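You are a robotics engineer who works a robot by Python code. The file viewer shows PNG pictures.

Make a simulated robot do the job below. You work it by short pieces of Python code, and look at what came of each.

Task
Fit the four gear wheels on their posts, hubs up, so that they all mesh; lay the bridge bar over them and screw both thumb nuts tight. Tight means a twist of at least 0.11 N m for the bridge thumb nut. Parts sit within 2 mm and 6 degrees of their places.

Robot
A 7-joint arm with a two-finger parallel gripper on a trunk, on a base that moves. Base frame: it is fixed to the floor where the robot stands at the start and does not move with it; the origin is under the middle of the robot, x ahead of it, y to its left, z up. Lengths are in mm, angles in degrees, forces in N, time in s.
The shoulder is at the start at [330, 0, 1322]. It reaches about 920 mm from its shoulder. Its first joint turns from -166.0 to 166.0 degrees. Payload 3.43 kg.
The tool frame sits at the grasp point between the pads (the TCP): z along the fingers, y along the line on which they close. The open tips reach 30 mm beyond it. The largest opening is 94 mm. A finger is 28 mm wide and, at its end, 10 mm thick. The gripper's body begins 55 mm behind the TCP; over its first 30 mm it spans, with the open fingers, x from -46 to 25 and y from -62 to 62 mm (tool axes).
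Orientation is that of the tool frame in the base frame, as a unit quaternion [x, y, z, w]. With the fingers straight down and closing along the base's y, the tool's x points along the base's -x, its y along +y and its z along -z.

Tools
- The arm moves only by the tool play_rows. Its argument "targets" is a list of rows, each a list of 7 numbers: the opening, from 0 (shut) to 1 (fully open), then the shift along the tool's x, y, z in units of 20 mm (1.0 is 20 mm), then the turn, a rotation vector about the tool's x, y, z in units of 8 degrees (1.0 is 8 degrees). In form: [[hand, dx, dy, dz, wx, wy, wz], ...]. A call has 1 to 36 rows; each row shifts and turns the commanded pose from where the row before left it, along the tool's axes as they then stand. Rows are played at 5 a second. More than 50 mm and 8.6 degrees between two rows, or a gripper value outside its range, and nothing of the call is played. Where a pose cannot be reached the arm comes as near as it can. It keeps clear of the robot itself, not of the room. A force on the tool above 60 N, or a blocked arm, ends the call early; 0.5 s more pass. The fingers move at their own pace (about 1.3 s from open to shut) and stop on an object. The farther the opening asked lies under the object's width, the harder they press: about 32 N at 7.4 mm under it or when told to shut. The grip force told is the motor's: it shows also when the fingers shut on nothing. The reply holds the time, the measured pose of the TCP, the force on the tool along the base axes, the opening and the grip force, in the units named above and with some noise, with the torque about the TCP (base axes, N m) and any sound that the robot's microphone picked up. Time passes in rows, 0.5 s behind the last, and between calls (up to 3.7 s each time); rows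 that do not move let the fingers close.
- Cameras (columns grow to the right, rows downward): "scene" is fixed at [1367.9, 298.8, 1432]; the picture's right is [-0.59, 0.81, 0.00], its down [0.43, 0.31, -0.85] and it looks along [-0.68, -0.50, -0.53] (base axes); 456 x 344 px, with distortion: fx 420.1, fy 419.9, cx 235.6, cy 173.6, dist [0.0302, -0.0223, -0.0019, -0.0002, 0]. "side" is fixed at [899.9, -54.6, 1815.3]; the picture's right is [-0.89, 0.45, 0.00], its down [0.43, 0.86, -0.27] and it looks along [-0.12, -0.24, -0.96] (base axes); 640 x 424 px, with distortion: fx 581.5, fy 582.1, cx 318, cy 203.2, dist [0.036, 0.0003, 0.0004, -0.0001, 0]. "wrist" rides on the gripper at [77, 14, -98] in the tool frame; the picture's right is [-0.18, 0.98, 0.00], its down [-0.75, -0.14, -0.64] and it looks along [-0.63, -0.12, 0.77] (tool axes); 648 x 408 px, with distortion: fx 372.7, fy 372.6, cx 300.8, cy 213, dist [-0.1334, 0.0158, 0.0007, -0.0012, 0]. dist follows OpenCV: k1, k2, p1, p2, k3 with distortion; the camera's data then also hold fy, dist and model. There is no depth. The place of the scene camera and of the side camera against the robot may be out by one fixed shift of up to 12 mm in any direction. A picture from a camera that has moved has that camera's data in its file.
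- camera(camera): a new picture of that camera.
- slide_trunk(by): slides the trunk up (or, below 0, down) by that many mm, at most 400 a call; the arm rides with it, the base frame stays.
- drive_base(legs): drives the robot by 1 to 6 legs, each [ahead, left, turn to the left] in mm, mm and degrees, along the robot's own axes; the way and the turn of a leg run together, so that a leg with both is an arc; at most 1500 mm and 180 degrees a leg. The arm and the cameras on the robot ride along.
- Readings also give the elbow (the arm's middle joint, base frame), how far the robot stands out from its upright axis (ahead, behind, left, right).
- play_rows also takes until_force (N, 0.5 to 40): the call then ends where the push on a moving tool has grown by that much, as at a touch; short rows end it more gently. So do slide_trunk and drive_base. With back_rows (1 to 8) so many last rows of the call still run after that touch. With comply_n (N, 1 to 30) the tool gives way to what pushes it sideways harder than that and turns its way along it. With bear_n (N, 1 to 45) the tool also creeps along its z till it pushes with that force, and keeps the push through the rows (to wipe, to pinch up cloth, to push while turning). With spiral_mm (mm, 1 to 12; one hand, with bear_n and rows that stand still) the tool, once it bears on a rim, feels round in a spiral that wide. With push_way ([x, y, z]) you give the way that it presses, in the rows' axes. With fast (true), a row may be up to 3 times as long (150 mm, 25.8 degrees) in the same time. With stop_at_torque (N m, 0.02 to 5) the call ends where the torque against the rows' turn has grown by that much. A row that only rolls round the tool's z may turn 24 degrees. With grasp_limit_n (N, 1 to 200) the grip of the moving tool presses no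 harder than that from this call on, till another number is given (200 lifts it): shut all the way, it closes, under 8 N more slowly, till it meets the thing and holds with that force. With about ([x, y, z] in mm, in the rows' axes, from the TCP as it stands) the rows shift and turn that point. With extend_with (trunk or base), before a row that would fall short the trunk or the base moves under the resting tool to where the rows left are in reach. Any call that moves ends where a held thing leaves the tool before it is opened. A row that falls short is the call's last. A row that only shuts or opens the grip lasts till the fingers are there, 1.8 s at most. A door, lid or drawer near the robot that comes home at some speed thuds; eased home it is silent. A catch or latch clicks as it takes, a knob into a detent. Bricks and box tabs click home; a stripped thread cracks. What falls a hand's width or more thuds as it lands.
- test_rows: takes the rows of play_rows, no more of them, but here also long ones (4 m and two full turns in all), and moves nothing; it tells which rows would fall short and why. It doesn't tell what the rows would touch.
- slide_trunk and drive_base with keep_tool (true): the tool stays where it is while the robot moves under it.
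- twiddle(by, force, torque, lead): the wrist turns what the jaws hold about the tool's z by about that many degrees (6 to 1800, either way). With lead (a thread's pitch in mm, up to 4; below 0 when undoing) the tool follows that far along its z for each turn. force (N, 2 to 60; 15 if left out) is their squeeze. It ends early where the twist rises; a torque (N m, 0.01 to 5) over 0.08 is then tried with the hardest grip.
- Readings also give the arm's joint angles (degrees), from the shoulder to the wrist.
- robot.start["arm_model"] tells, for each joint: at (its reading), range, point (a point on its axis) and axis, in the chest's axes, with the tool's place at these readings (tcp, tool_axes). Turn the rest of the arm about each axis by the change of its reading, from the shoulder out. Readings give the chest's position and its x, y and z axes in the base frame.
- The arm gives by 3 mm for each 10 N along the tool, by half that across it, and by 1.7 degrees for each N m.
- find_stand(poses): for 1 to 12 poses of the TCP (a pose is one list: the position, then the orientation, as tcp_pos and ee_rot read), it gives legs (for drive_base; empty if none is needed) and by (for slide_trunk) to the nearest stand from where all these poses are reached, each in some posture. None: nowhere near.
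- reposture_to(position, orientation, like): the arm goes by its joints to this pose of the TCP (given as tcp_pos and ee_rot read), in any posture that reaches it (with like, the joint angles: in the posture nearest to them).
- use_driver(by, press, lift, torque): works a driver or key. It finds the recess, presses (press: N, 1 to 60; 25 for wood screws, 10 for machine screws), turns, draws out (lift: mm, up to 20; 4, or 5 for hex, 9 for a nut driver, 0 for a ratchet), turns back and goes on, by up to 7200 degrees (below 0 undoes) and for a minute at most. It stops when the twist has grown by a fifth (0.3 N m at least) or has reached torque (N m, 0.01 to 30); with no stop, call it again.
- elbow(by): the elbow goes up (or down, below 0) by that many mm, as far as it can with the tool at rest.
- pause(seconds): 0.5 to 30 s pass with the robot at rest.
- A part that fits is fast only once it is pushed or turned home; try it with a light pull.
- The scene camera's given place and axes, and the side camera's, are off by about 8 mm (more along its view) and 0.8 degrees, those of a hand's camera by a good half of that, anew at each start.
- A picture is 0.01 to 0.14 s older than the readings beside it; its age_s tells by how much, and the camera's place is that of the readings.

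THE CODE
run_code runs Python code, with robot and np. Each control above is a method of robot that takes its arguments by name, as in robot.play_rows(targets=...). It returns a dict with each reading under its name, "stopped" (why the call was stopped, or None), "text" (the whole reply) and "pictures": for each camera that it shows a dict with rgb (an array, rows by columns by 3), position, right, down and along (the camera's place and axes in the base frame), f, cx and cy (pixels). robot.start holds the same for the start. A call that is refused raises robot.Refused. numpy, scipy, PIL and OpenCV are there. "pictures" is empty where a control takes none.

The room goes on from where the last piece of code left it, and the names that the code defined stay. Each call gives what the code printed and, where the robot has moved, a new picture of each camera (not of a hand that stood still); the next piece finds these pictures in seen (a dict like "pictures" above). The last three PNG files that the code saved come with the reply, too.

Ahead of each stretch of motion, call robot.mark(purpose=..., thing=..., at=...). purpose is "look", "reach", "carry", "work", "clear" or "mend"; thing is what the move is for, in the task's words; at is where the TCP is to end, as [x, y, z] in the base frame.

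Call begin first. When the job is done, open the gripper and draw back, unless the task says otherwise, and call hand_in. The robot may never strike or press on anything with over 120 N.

Request:
begin()

```text
The code runs in /workdir/runs/start0.
time_s: 0.0
tcp_pos: [692.4, 192.4, 1076.1]
ee_rot: [-0.001, 1.0, 0.0, 0.0]
force: [-0.1, -0.3, 1.0]
wrist_torque: [0.0, 0.03, 0.03]
finger_gap: 94.1
gripper_force: 0.0
joint angles: [-83.5, 80.2, 88.4, 109.9, -81.3, -94.8, -25.9]
elbow: [411.1, 357.9, 1260.7]
trunk travel left (down, up): [-517.0, 93.0]
robot x, y, heading: [0.3, 3.0, 0.0]
stands out: [765.0, 450.0, 433.0, 290.0]
chest position: [329.7, 0.6, 1323.0]
chest axes: [[1.0, 0.0, -0.0002], [0.0, 1.0, -0.0001], [0.0002, 0.0001, 1.0]]
at 0 s; pictures: scene, wrist, side
```

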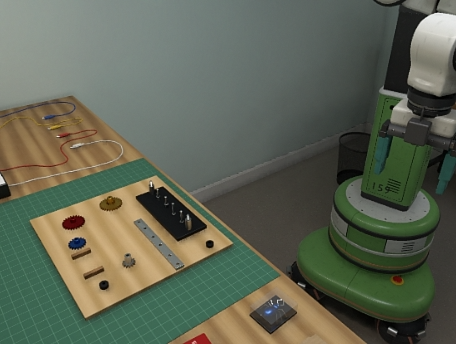

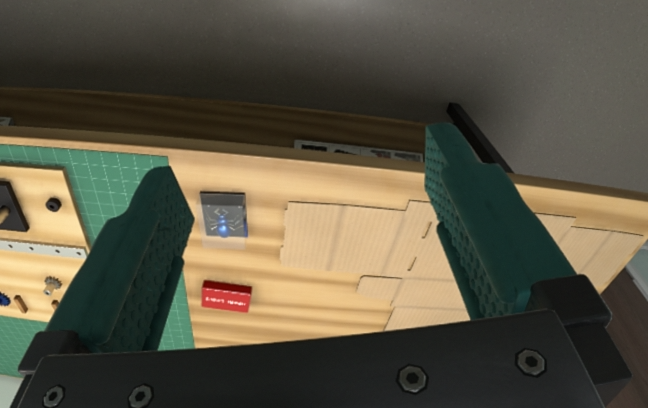

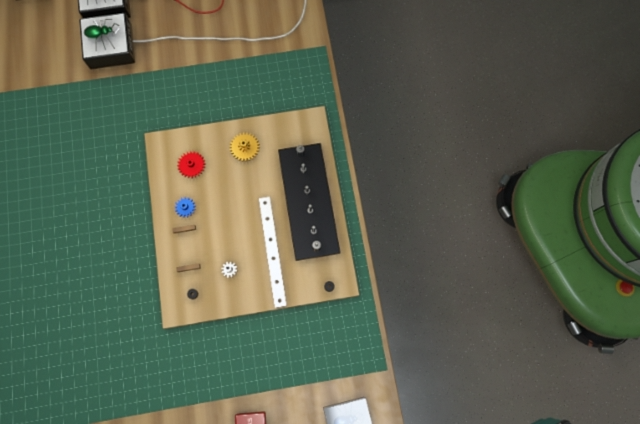

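```python
import cv2, json
from PIL import Image
S=robot.start
print({k:(v if k not in('pictures','text') else '..') for k,v in S.items()})
for n,p in S['pictures'].items():
    print(n,{k:(v if k!='rgb' else v.shape) for k,v in p.items()})
def crop(p,x0,y0,x1,y1,s,name):
    im=Image.fromarray(np.asarray(p['rgb']).astype(np.uint8)).crop((x0,y0,x1,y1)).resize(((x1-x0)*s,(y1-y0)*s),Image.BICUBIC)
    im.save(name)
crop(S['pictures']['side'],130,90,380,340,5,'a.png')
crop(S['pictures']['scene'],20,160,250,330,6,'b.png')
```

```text
{'stopped': None, 'text': '..', 'time_s': 0.0, 'tcp_pos': [692.4, 192.4, 1076.1], 'ee_rot': [-0.001, 1.0, 0.0, 0.0], 'force': [-0.1, -0.3, 1.0], 'wrist_torque': [0.0, 0.03, 0.03], 'finger_gap': 94.1, 'gripper_force': 0.0, 'joint angles': [-83.5, 80.2, 88.4, 109.9, -81.3, -94.8, -25.9], 'elbow': [411.1, 357.9, 1260.7], 'trunk travel left (down, up)': [-517.0, 93.0], 'robot x, y, heading': [0.3, 3.0, 0.0], 'stands out': [765.0, 450.0, 433.0, 290.0], 'chest position': [329.7, 0.6, 1323.0], 'chest axes': [[1.0, 0.0, -0.0002], [0.0, 1.0, -0.0001], [0.0002, 0.0001, 1.0]], 'pictures': '..', 'arm_model': {'at': [-83.47, 80.17, 88.42, 109.86, -81.28, -94.8, -25.92], 'range': [[-164.0, 164.0], [-66.0, 124.0], [-147.0, 147.0], [2.0, 147.0], [-164.0, 164.0], [-115.0, 115.0], [-172.0, 172.0]], 'point': [[-0.2, -0.2, 100.3], [-0.2, -0.2, 0.3], [12.3, 108.8, -18.7], [78.7, 358.9, -62.0], [189.7, 346.3, -58.8], [362.0, 190.8, -40.1], [362.0, 190.8, -110.1]], 'axis': [[0.0002, 0.0001, -1.0], [0.9935, -0.1138, 0.0001], [0.1122, 0.9789, -0.1706], [0.0082, -0.1726, -0.985], [0.8965, -0.4351, 0.0837], [-0.4366, -0.8996, 0.0], [0.0, 0.0, -1.0]], 'slides': [False, False, False, False, False, False, False], 'tcp': [362.0, 190.8, -245.1], 'tool_axes': [[-1.0, -0.0006,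 0.0], [-0.0006, 1.0, 0.0], [0.0, 0.0, -1.0]]}}
scene {'position': array([1367.9,  298.8, 1432. ]), 'right': array([-0.5905,  0.8071,  0.    ]), 'down': array([ 0.4275,  0.3127, -0.8482]), 'along': array([-0.6846, -0.5008, -0.5296]), 'f': 420.1, 'cx': 235.6, 'cy': 173.6, 'fy': 419.9, 'dist': array([ 0.0302, -0.0223, -0.0019, -0.0002,  0.    ]), 'model': 'radial', 'age_s': 0.044, 'rgb': (344, 456, 3)}
wrist {'position': array([ 616. ,  205.9, 1174.8]), 'right': array([1.845e-01, 9.828e-01, 1.000e-04]), 'down': array([ 0.7532, -0.1414,  0.6424]), 'along': array([ 0.6314, -0.1185, -0.7664]), 'f': 372.7, 'cx': 300.8, 'cy': 213.0, 'fy': 372.6, 'dist': array([-0.1334,  0.0158,  0.0007, -0.0012,  0.    ]), 'model': 'radial', 'age_s': 0.048, 'rgb': (408, 648, 3)}
side {'position': array([ 899.9,  -54.6, 1815.3]), 'right': array([-0.8941,  0.4478,  0.    ]), 'down': array([ 0.4315,  0.8617, -0.2669]), 'along': array([-0.1195, -0.2387, -0.9637]), 'f': 581.5, 'cx': 318.0, 'cy': 203.2, 'fy': 582.1, 'dist': array([ 0.036 ,  0.0003,  0.0004, -0.0001,  0.    ]), 'model': 'radial', 'age_s': 0.025, 'rgb': (424, 640, 3)}
at 0 s; pictures: a.png, b.png
```

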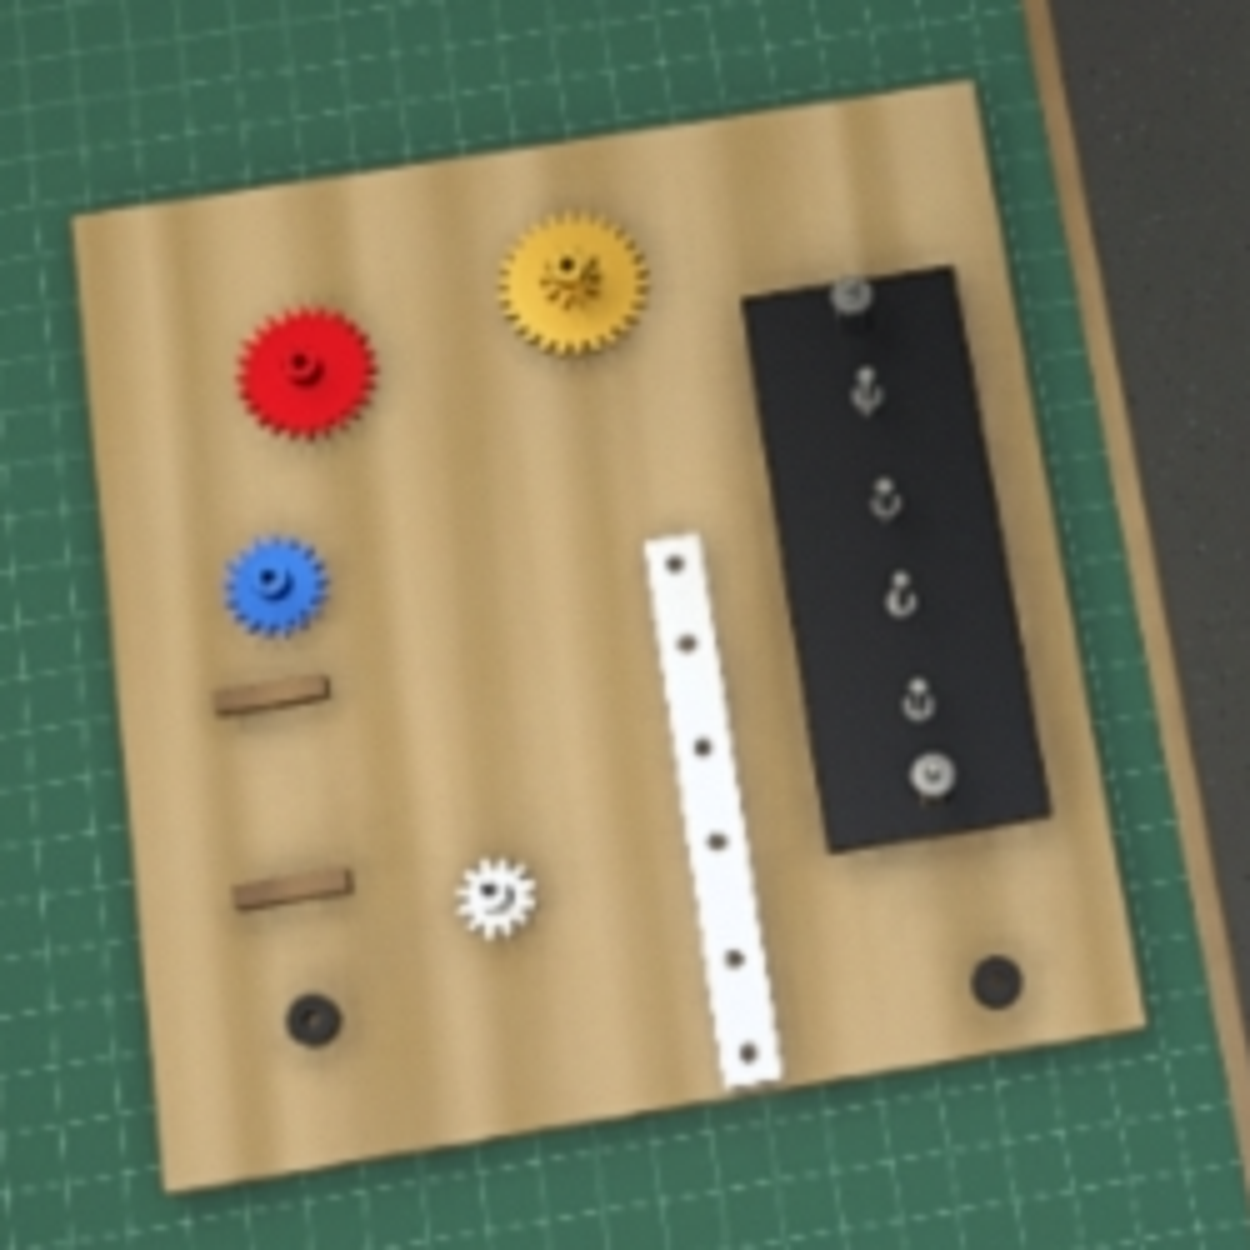

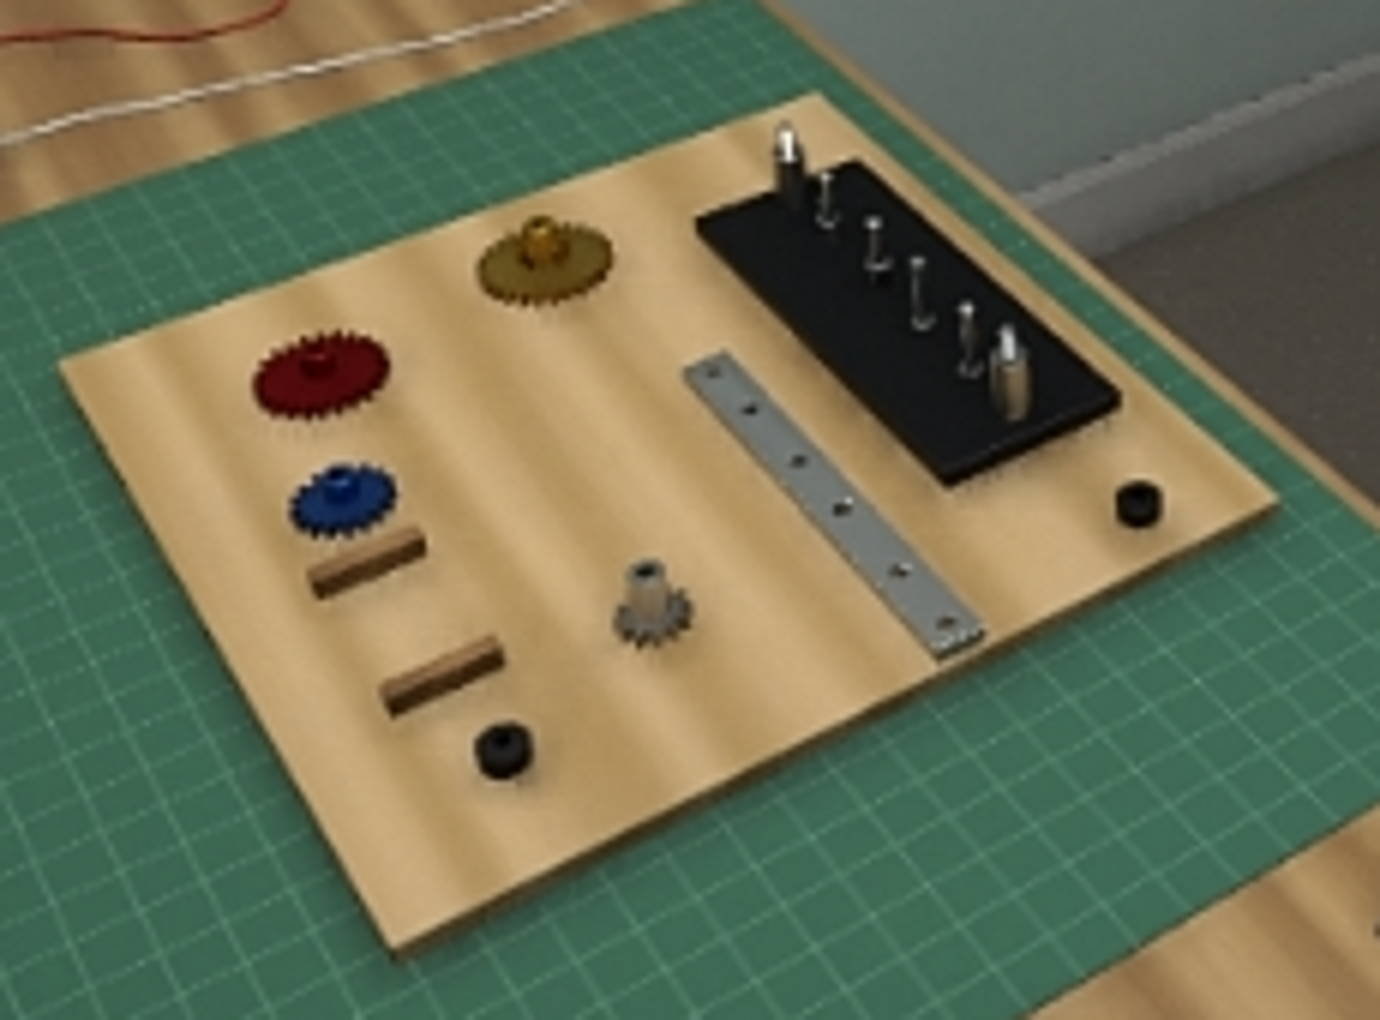

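```python
from scipy.spatial.transform import Rotation as Rot
from scipy.optimize import least_squares
def K(p): return np.array([[p['f'],0,p['cx']],[0,p['fy'],p['cy']],[0,0,1.]])
def Rc(p): return np.array([p['right'],p['down'],p['along']],float)
def ray(p,uv):
    n=cv2.undistortPointsIter(np.array(uv,float).reshape(-1,1,2),K(p),np.array(p['dist'],float),None,None,(3,50,1e-9)).reshape(-1,2)
    d=np.c_[n,np.ones(len(n))]@Rc(p)
    d/=np.linalg.norm(d,axis=1)[:,None]
    return d[0] if np.ndim(uv)==1 else d
def proj(p,X):
    X=np.array(X,float); c=(X.reshape(-1,3)-p['position'])@Rc(p).T
    uv=cv2.projectPoints(c,np.zeros(3),np.zeros(3),K(p),np.array(p['dist'],float))[0].reshape(-1,2)
    return uv[0] if X.ndim==1 else uv
def onz(p,uv,z):
    d=ray(p,uv); o=np.array(p['position'],float)
    return o+d*((z-o[2])/d[...,2])[...,None]
def tri(obs):
    A=np.zeros((3,3));b=np.zeros(3)
    for p,uv in obs:
        d=ray(p,uv);M=np.eye(3)-np.outer(d,d);A+=M;b+=M@p['position']
    X=np.linalg.solve(A,b)
    return X,[np.linalg.norm(np.cross(X-p['position'],ray(p,uv))) for p,uv in obs]
def avg(cam,n=8):
    ps=[robot.camera(camera=cam)['pictures'][cam] for i in range(n)]
    p=dict(ps[0]); p['rgb']=np.mean([np.asarray(q['rgb'],float) for q in ps],0)
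    for k in('position','right','down','along'): p[k]=np.mean([q[k] for q in ps],0)
    return p
np.set_printoptions(precision=2,suppress=True,linewidth=160)
r=robot.camera(camera='side'); print(r['text'])
side0=avg('side',10); scene0=avg('scene',10); wrist0=avg('wrist',6)
print(robot.camera(camera='side')['text'])
def s_(u,v): return np.array([130+(u+.5)/5-.5,90+(v+.5)/5-.5])
def c_(u,v): return np.array([20+(u+.5)/6-.5,160+(v+.5)/6-.5])
pts={'b1':((73,217),(60,364)),'b2':((973,81),(817,90)),'b3':((1145,1024),(1279,499)),'b4':((166,1191),(394,951)),
'p1':((741,297),(696,218)),'p2':((954,265),(856,158)),'p3':((1052,815),(1120,394)),'p4':((829,852),(949,476)),
'red':((299,361),(318,354)),'blue':((268,577),(340,472)),'yel':((567,264),(540,222)),'wh':((489,890),(646,571)),
'n1':((313,1020),(503,739)),'n2':((997,981),(1139,494)),
'h1':((675,564),(713,372)),'h2':((686,643),(751,409)),'h3':((703,747),(798,461)),'h4':((717,841),(842,508)),'h5':((735,959),(898,572)),'h6':((748,1053),(947,623)),
'sA':((850,290),(786,126)),'P1':((866,375),(826,175)),'P2':((884,485),(873,220)),'P3':((900,580),(918,260)),'P4':((918,686),(966,306)),'sB':((932,772),(1008,328)),
'c1':((867,396),(827,220)),'c2':((885,505),(877,263)),'c3':((901,602),(923,321)),'c4':((919,707),(970,369))}
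P0={}
for k,(a,b) in pts.items():
    X,e=tri([(side0,s_(*a)),(scene0,c_(*b))]);P0[k]=X;print(k,X,np.round(e,1))
crop(side0,265,130,355,270,9,'a.png')
crop(scene0,125,170,225,255,13,'b.png')
crop(scene0,50,185,150,300,11,'c.png')
```

```text
taken
taken
b1 [1007.07 -580.14  791.37] [3.7 3.7]
b2 [ 680.35 -478.6   795.18] [5.7 5.7]
b3 [ 785.96 -130.84  795.89] [3.3 3.3]
b4 [1111.58 -230.17  792.94] [1.7 1.7]
p1 [ 797.47 -433.95  805.82] [4.2 4.2]
p2 [ 722.04 -411.06  805.47] [5.4 5.4]
p3 [ 783.   -209.62  806.81] [3.9 3.9]
p4 [ 858.12 -232.15  805.76] [2.7 2.7]
red [ 952.72 -482.43  807.44] [3.3 3.3]
blue [ 994.39 -410.1   812.02] [3. 3.]
yel [ 850.23 -468.98  818.98] [4.1 4.1]
wh [ 969.31 -270.22  820.6 ] [2.9 2.9]
n1 [1042.58 -259.02  807.7 ] [2.8 2.8]
n2 [ 826.25 -165.63  808.8 ] [3.1 3.1]
h1 [ 862.73 -353.55  801.15] [4.2 4.2]
h2 [ 871.13 -324.24  802.01] [3.3 3.3]
h3 [ 881.97 -287.22  801.74] [3.3 3.3]
h4 [ 891.87 -254.22  802.53] [3.1 3.1]
h5 [ 904.04 -214.06  801.9 ] [3.2 3.2]
h6 [ 913.49 -182.24  802.49] [2.5 2.5]
sA [ 766.63 -403.57  848.65] [4.8 4.8]
P1 [ 773.79 -375.1   838.88] [4. 4.]
P2 [ 786.24 -335.59  839.32] [4.1 4.1]
P3 [ 796.26 -301.7   839.63] [3.6 3.6]
P4 [ 807.66 -265.16  839.96] [3.8 3.8]
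sB [ 817.47 -234.2   849.37] [3.6 3.6]
c1 [ 774.53 -375.78  815.96] [4.8 4.8]
c2 [ 786.9  -334.89  818.35] [4.3 4.3]
c3 [ 796.33 -301.99  809.07] [3.7 3.7]
c4 [ 808.02 -265.02  809.21] [4.2 4.2]
at 0 s; pictures: a.png, b.png, c.png
```

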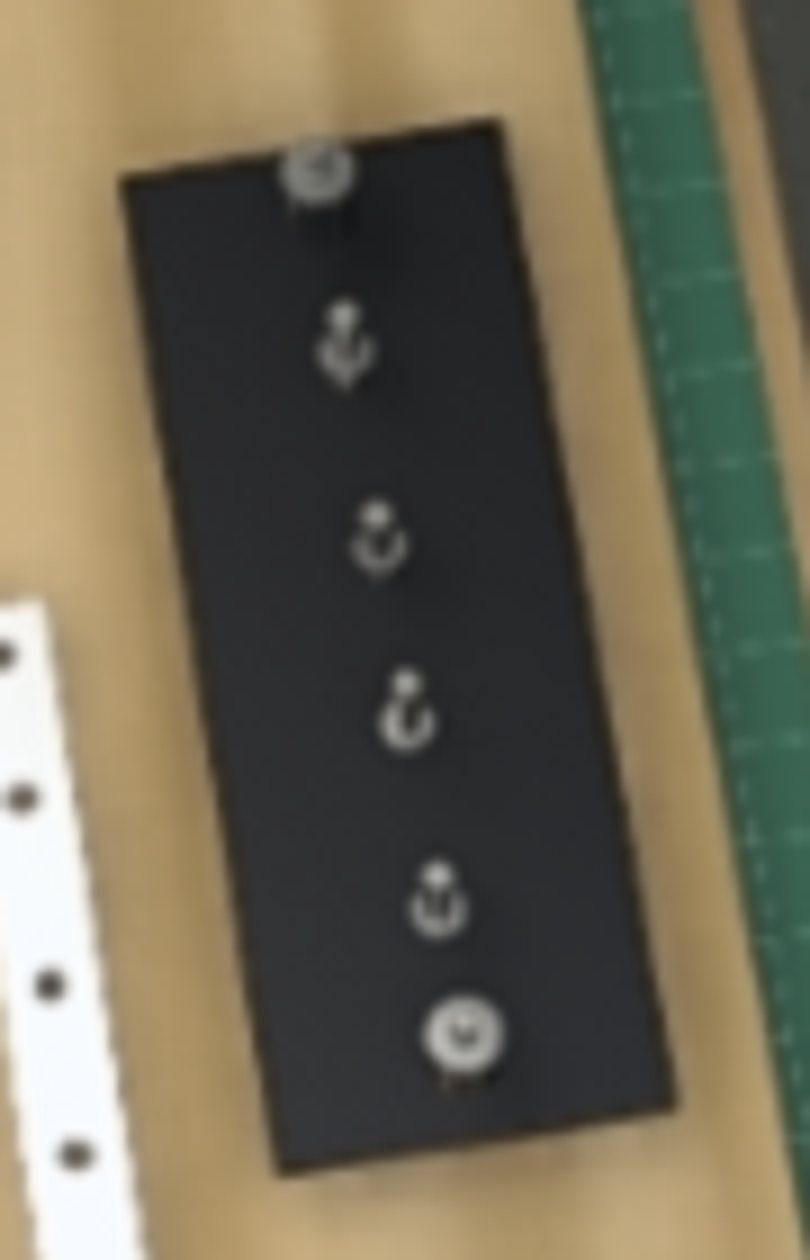

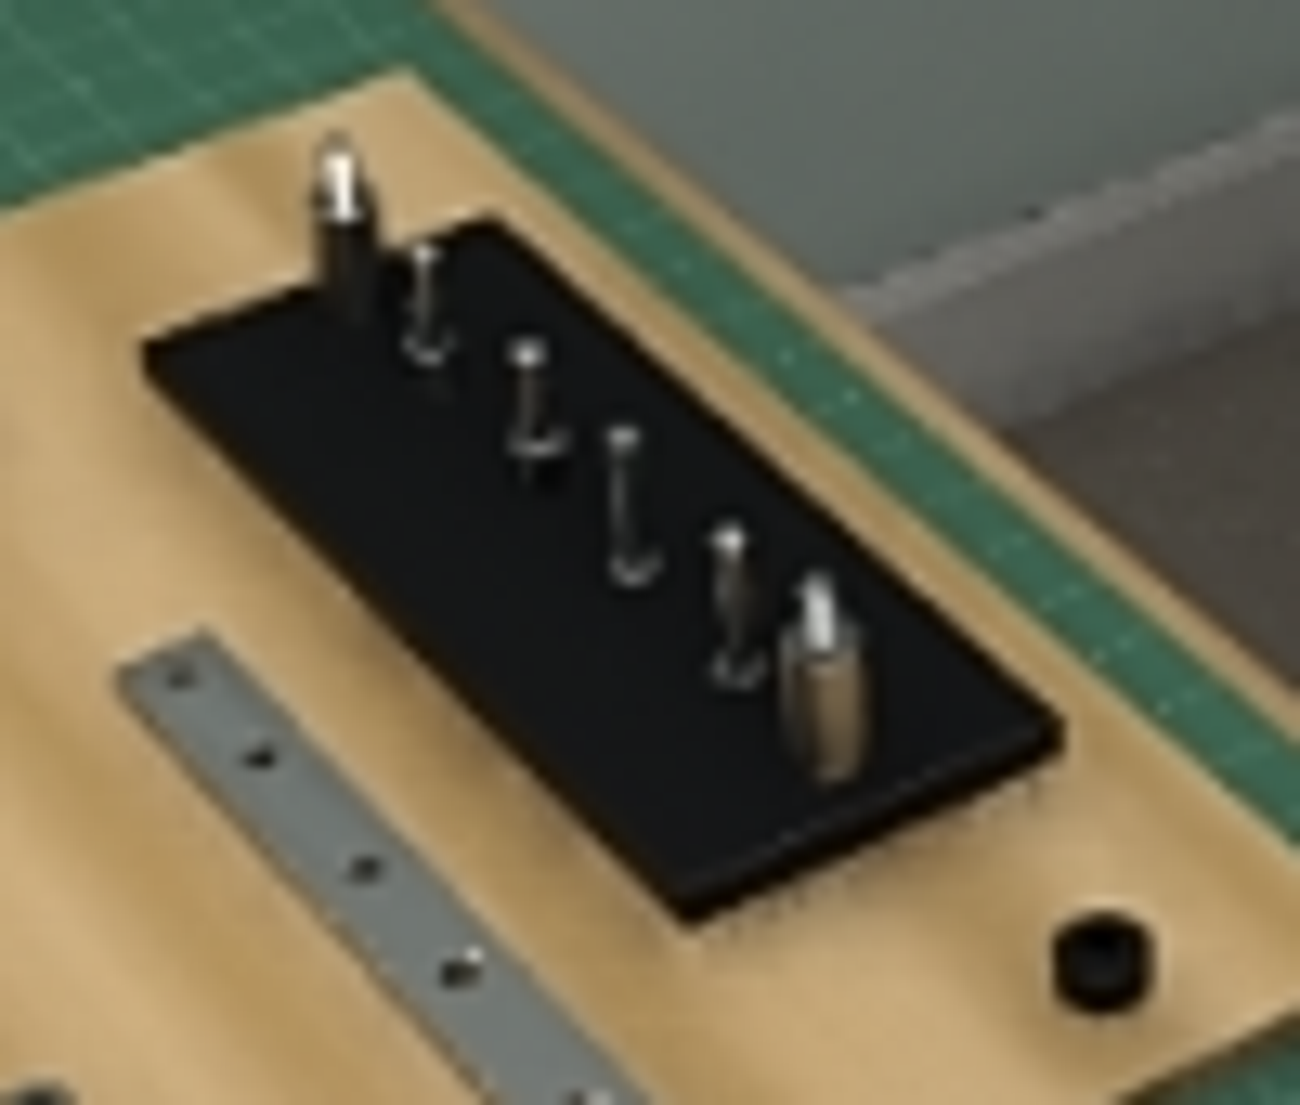

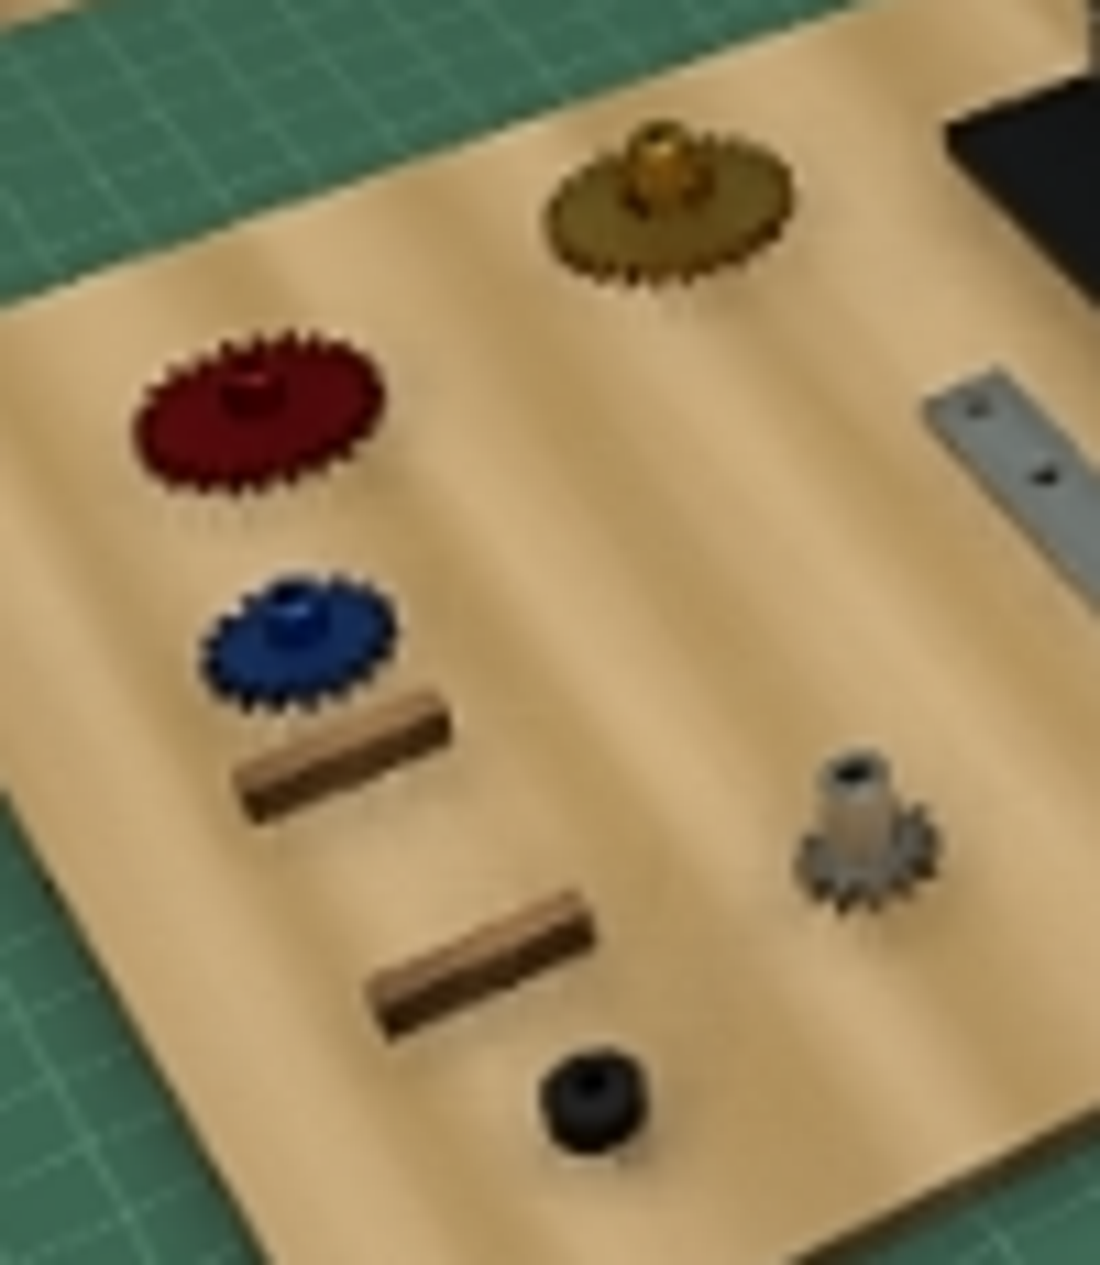

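```python
print('base front',onz(side0,(498,200),50),onz(side0,(512,200),200),onz(side0,(565,322),50),onz(side0,(570,310),200))
print('table edge',onz(side0,(324,0),785),onz(side0,(403,423),785))
def Rpsi(psi): return Rot.from_euler('z',psi,degrees=True)*Rot.from_quat([0,1,0,0])
def pose(p,psi): return list(map(float,p))+list(map(float,Rpsi(psi).as_quat()))
ps=[pose(P0[k]+[0,0,22],-107) for k in('red','blue','yel','wh','n1','n2','sA','sB')]+[pose([887,-270,827],73)]
print(robot.find_stand(poses=ps)['text'])
u=P0['P4']-P0['P1'];print(np.degrees(np.arctan2(u[1],u[0])))
u=P0['h6']-P0['h1'];print(np.degrees(np.arctan2(u[1],u[0])))
crop(wrist0,0,150,130,330,7,'a.png')
```

```text
base front [ 170.24 -247.78   50.  ] [ 196.49 -213.47  200.  ] [190.51 161.21  50.  ] [221.02 121.93 200.  ]
table edge [ 570.15 -686.    785.  ] [815.16  90.39 785.  ]
legs: [[225.0, -225.0, 0.0]]
by: 0.0
72.8770732636187
73.49521790546066
at 0 s; pictures: scene, wrist, side, a.png
```

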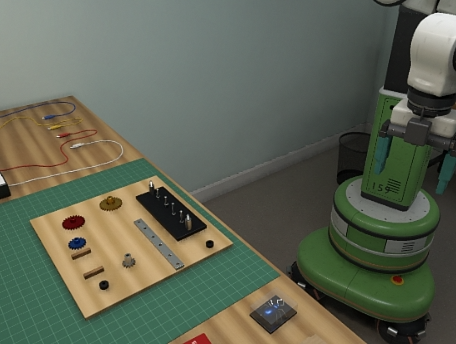

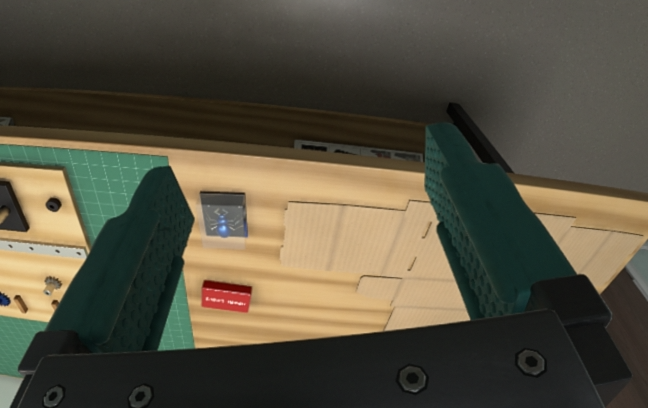

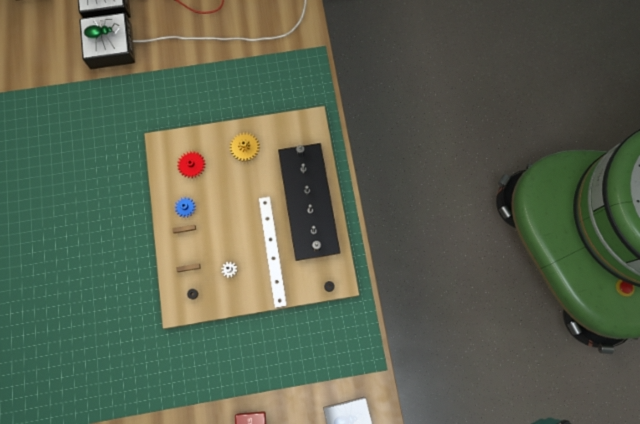

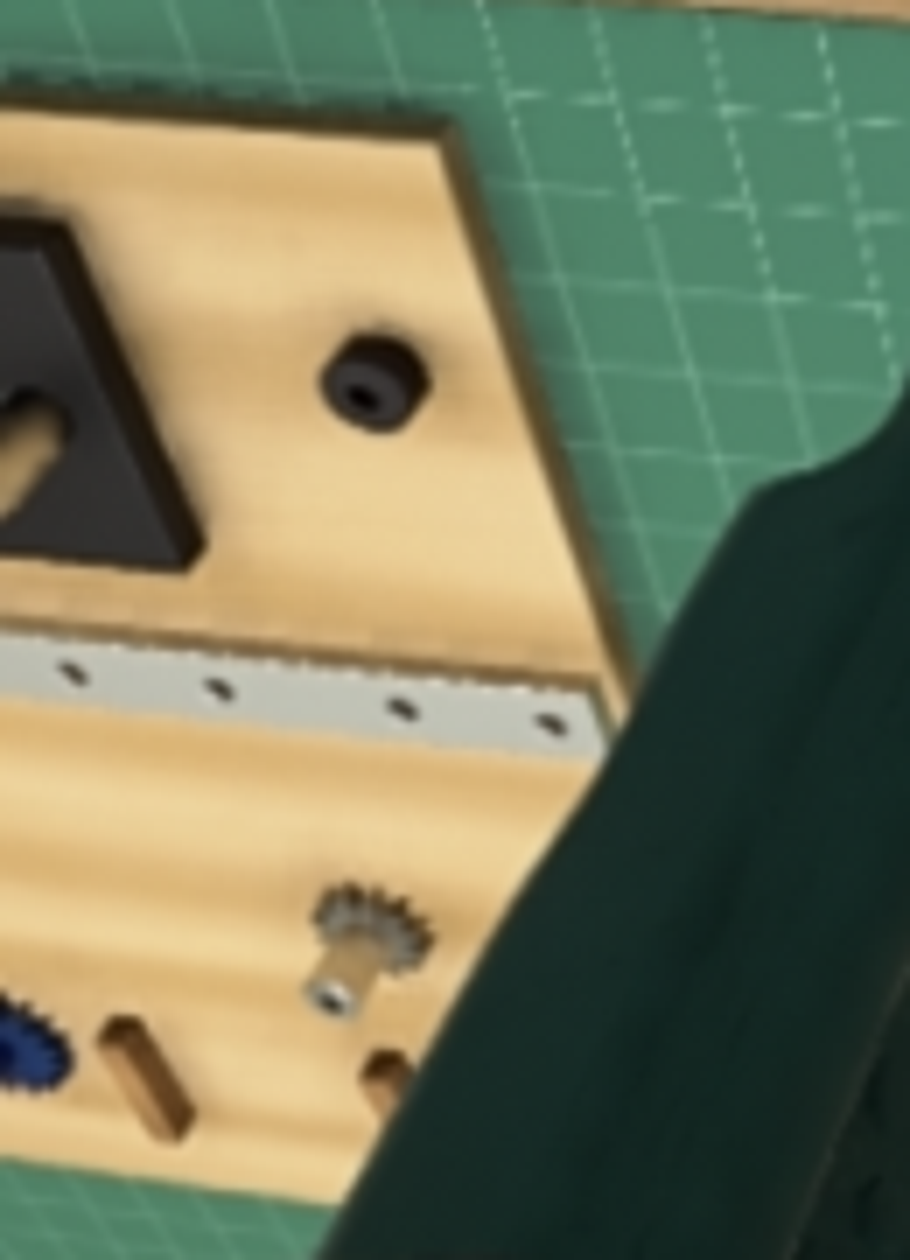

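```python
print('wall',onz(scene0,(205,200),0),onz(scene0,(330,160),0),'bin',onz(scene0,(345,182),0),onz(scene0,(352,142),280))
AM=S['arm_model']
def fk(q):
    T=np.eye(4)
    for i in range(7):
        a=np.array(AM['axis'][i],float);a/=np.linalg.norm(a);p=np.array(AM['point'][i])
        R=Rot.from_rotvec(a*np.radians(q[i]-AM['at'][i])).as_matrix()
        M=np.eye(4);M[:3,:3]=R;M[:3,3]=p-R@p;T=T@M
    M=np.eye(4);M[:3,:3]=np.array(AM['tool_axes']).T;M[:3,3]=AM['tcp']
    return T@M
print(fk(S['joint angles']))
print([m for m in dir(robot) if not m.startswith('_')])
r=robot.camera(camera='wrist');print(r.keys())
for i in range(3):
    p=robot.camera(camera='wrist')['pictures']['wrist'];print(p['position'],np.round(p['along'],4).tolist(),np.round(p['right'],4).tolist())
```

```text
wall [ -142.14 -1027.52     0.  ] [-1001.06  -641.48     0.  ] bin [-805.11 -446.99    0.  ] [-806.88 -445.56  280.  ]
[[  -1.     -0.      0.    361.86]
 [  -0.      1.      0.    190.87]
 [  -0.      0.     -1.   -244.81]
 [   0.      0.      0.      1.  ]]
['Refused', 'start']
dict_keys(['stopped', 'text', 'taken', 'pictures'])
[ 616.   205.9 1174.8] [0.6314, -0.1185, -0.7664] [0.1845, 0.9828, 0.0001]
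[ 616.   205.9 1174.8] [0.6314, -0.1185, -0.7664] [0.1845, 0.9828, 0.0001]
[ 616.   205.9 1174.8] [0.6314, -0.1185, -0.7664] [0.1845, 0.9828, 0.0001]
at 0 s; pictures: none, as the robot has not moved
```

```python
robot.mark(purpose='reach',thing='white gear wheel',at=[871,-203,1076])
st=robot.drive_base(legs=[[178,-158,-17]])
print(st['text'])
```

```text
time_s: 2.1
tcp_pos: [871.3, -193.4, 1076.2]
ee_rot: [0.143, 0.99, 0.001, 0.0]
force: [-0.2, 0.2, -0.1]
wrist_torque: [-0.03, -0.06, 0.01]
finger_gap: 94.1
gripper_force: 0.1
joint angles: [-83.4, 80.2, 88.4, 109.8, -81.3, -94.8, -25.9]
elbow: [648.1, 46.7, 1262.0]
trunk travel left (down, up): [-517.0, 93.0]
robot x, y, heading: [152.5, -183.1, -16.6]
stands out: [765.0, 450.0, 434.0, 332.0]
chest position: [468.7, -274.5, 1322.1]
chest axes: [[0.959, -0.2834, -0.0002], [0.2834, 0.959, -0.0003], [0.0003, 0.0003, 1.0]]
at 2 s; pictures: scene, wrist, side
```

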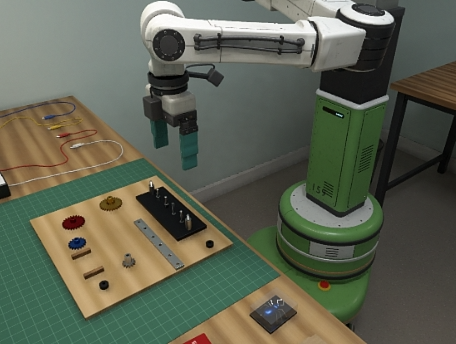

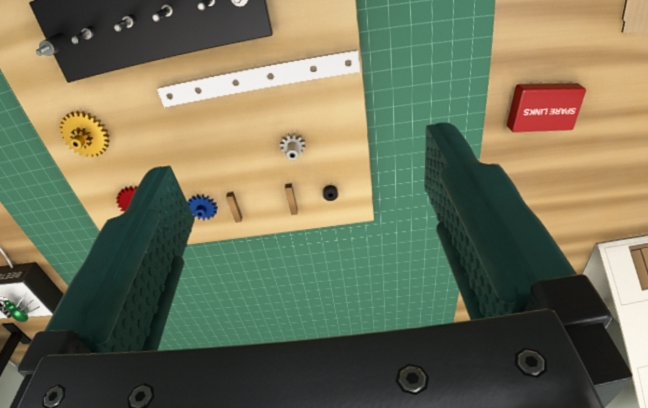

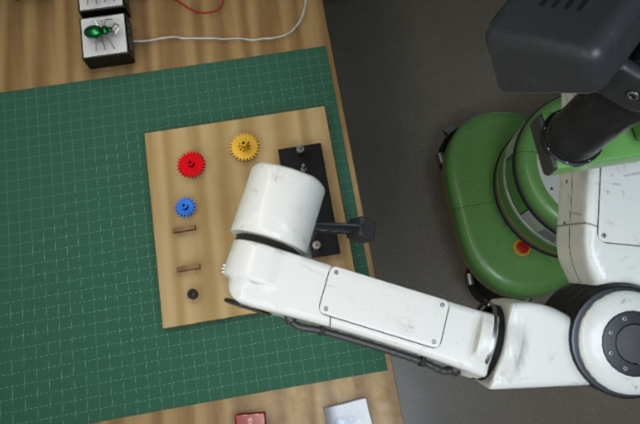

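```python
from scipy.spatial.transform import Slerp
W=[]   # wrist views
def snap(tag,n=5):
    p=avg('wrist',n);p['tag']=tag;p['tcp']=np.array(st['tcp_pos']);p['q']=np.array(st['ee_rot']);p['gap']=st['finger_gap'];p['j']=st['joint angles'];W.append(p);return p
w=snap('afterdrive')
cmd={'p':np.array(st['tcp_pos'],float),'R':Rot.from_quat(st['ee_rot']),'h':1.0}
def rows_from(poses,p0=None,R0=None):
    p=cmd['p'] if p0 is None else p0;R=cmd['R'] if R0 is None else R0;out=[]
    for (q,Q,h) in poses:
        d=R.inv().apply(np.array(q)-p)/20;w=np.degrees((R.inv()*Q).as_rotvec())/8
        out.append([float(h)]+[float(x) for x in d]+[float(x) for x in w]);p=np.array(q,float);R=Q
    return out
def path(ctrl,R1=None,h=None,step=30,dang=7.5,nmin=2,rot=(0,1)):
    # Bezier curve from the commanded pose through control points, eased
    C=np.array([cmd['p']]+[np.array(c,float) for c in ctrl]);R1=cmd['R'] if R1 is None else R1;h=cmd['h'] if h is None else h
    from math import comb
    t=np.linspace(0,1,400);m=len(C)-1
    B=sum(comb(m,i)*(t**i*(1-t)**(m-i))[:,None]*C[i] for i in range(m+1))
    L=np.r_[0,np.cumsum(np.linalg.norm(np.diff(B,axis=0),axis=1))]+np.arange(400)*1e-9
    sl=Slerp([0,1],Rot.concatenate([cmd['R'],R1]));ang=np.degrees((cmd['R'].inv()*R1).magnitude())/(rot[1]-rot[0])
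    for n in range(nmin,200):
        v=np.minimum(1,np.minimum(np.arange(1,n+1),np.arange(n,0,-1))/2.5);v/=v.sum()
        if v.max()*L[-1]<=step and v.max()*ang<=dang:break
    s=np.clip(np.cumsum(v),0,1)
    return [(np.array([np.interp(x*L[-1],L,B[:,k]) for k in range(3)]),sl(np.clip((x-rot[0])/(rot[1]-rot[0]),0,1)),h) for x in s]
def psi_of(R):
    y=R.apply([0,1,0]);return np.degrees(np.arctan2(y[1],y[0]))-90
def brief(s):
    R=Rot.from_quat(s['ee_rot'])
    print('t',s['time_s'],'tcp',s['tcp_pos'],'psi %.1f'%psi_of(R),'zax',np.round(R.apply([0,0,1])[:2],3).tolist(),'cmd',cmd['p'],'F',s['force'],'T',s['wrist_torque'],'gap',s['finger_gap'],'gf',s['gripper_force'],'j',s['joint angles'],'stopped',s['stopped'])
    known=('time_s','tcp_pos','ee_rot','force:','wrist_torque','finger_gap','gripper_force','joint angles','elbow','trunk travel','robot x','stands out','chest')
    for l in s['text'].split('\n'):
        if not l.startswith(known):print('   >',l)
LOG=[]
def play(poses,**kw):
    global st
    st=robot.play_rows(targets=rows_from(poses),**kw)
    cmd['p'],cmd['R'],cmd['h']=np.array(poses[-1][0],float),poses[-1][1],poses[-1][2]
    LOG.append((dict(cmd),{k:v for k,v in st.items() if k!='pictures'}))
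    brief(st);return st
def resync():
    cmd['p']=np.array(st['tcp_pos'],float);cmd['R']=Rot.from_quat(st['ee_rot'])
def hold(n=1,h=None): return [(cmd['p'].copy(),cmd['R'],cmd['h'] if h is None else h)]*n
PSI=-107
ps=path([[945,-245,935]],Rpsi(PSI),h=0.42)
print(len(ps),robot.test_rows(targets=rows_from(ps))['text'])
robot.mark(purpose='reach',thing='white gear wheel',at=[969,-270,840])
play(ps)
w=snap('white_far');crop(w,0,0,648,408,2,'a.png')
```

```text
14 every row is in reach
t 6.0 tcp [945.2, -246.0, 935.9] psi -106.8 zax [-0.002, -0.001] cmd [ 945. -245.  935.] F [-0.6, -0.1, 0.2] T [-0.03, -0.04, 0.0] gap 39.9 gf 0.0 j [-68.3, 74.7, 101.6, 88.9, -74.7, -78.5, 66.7] stopped None
   > joints allow a turn about the tool's z of: [100.0, -260.0]
at 6 s; pictures: scene, wrist, side, a.png
```

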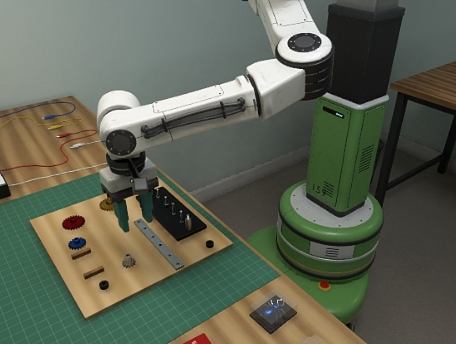

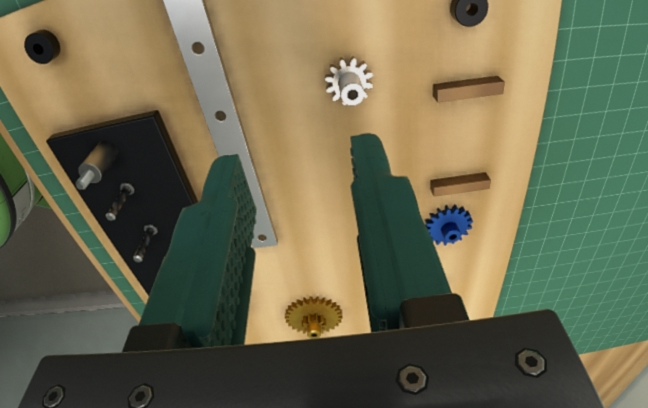

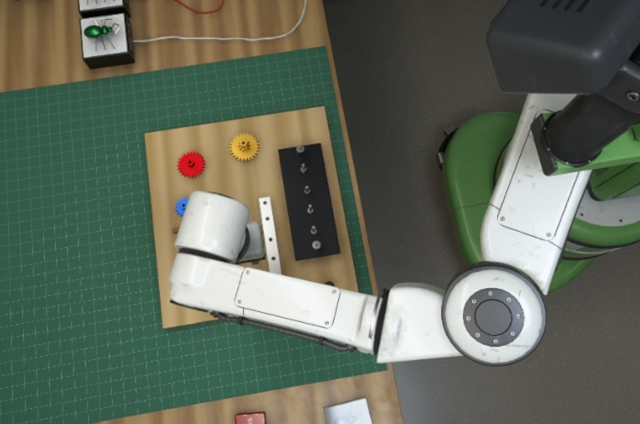

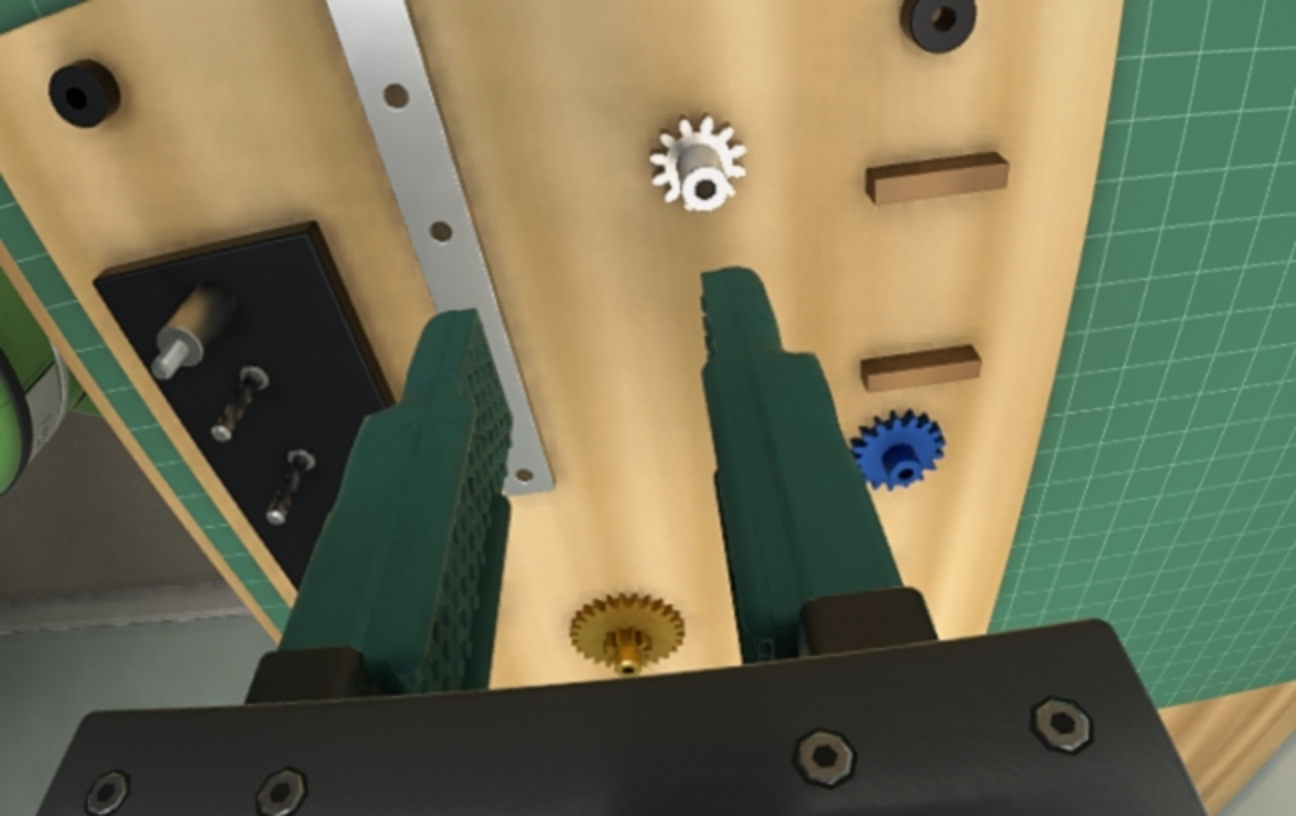

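```python
crop(W[0],20,0,390,240,4,'a.png')
crop(W[1],10,0,290,280,5,'b.png')
crop(W[1],270,0,520,345,4,'c.png')
```

```text
at 6 s; pictures: a.png, b.png, c.png
```

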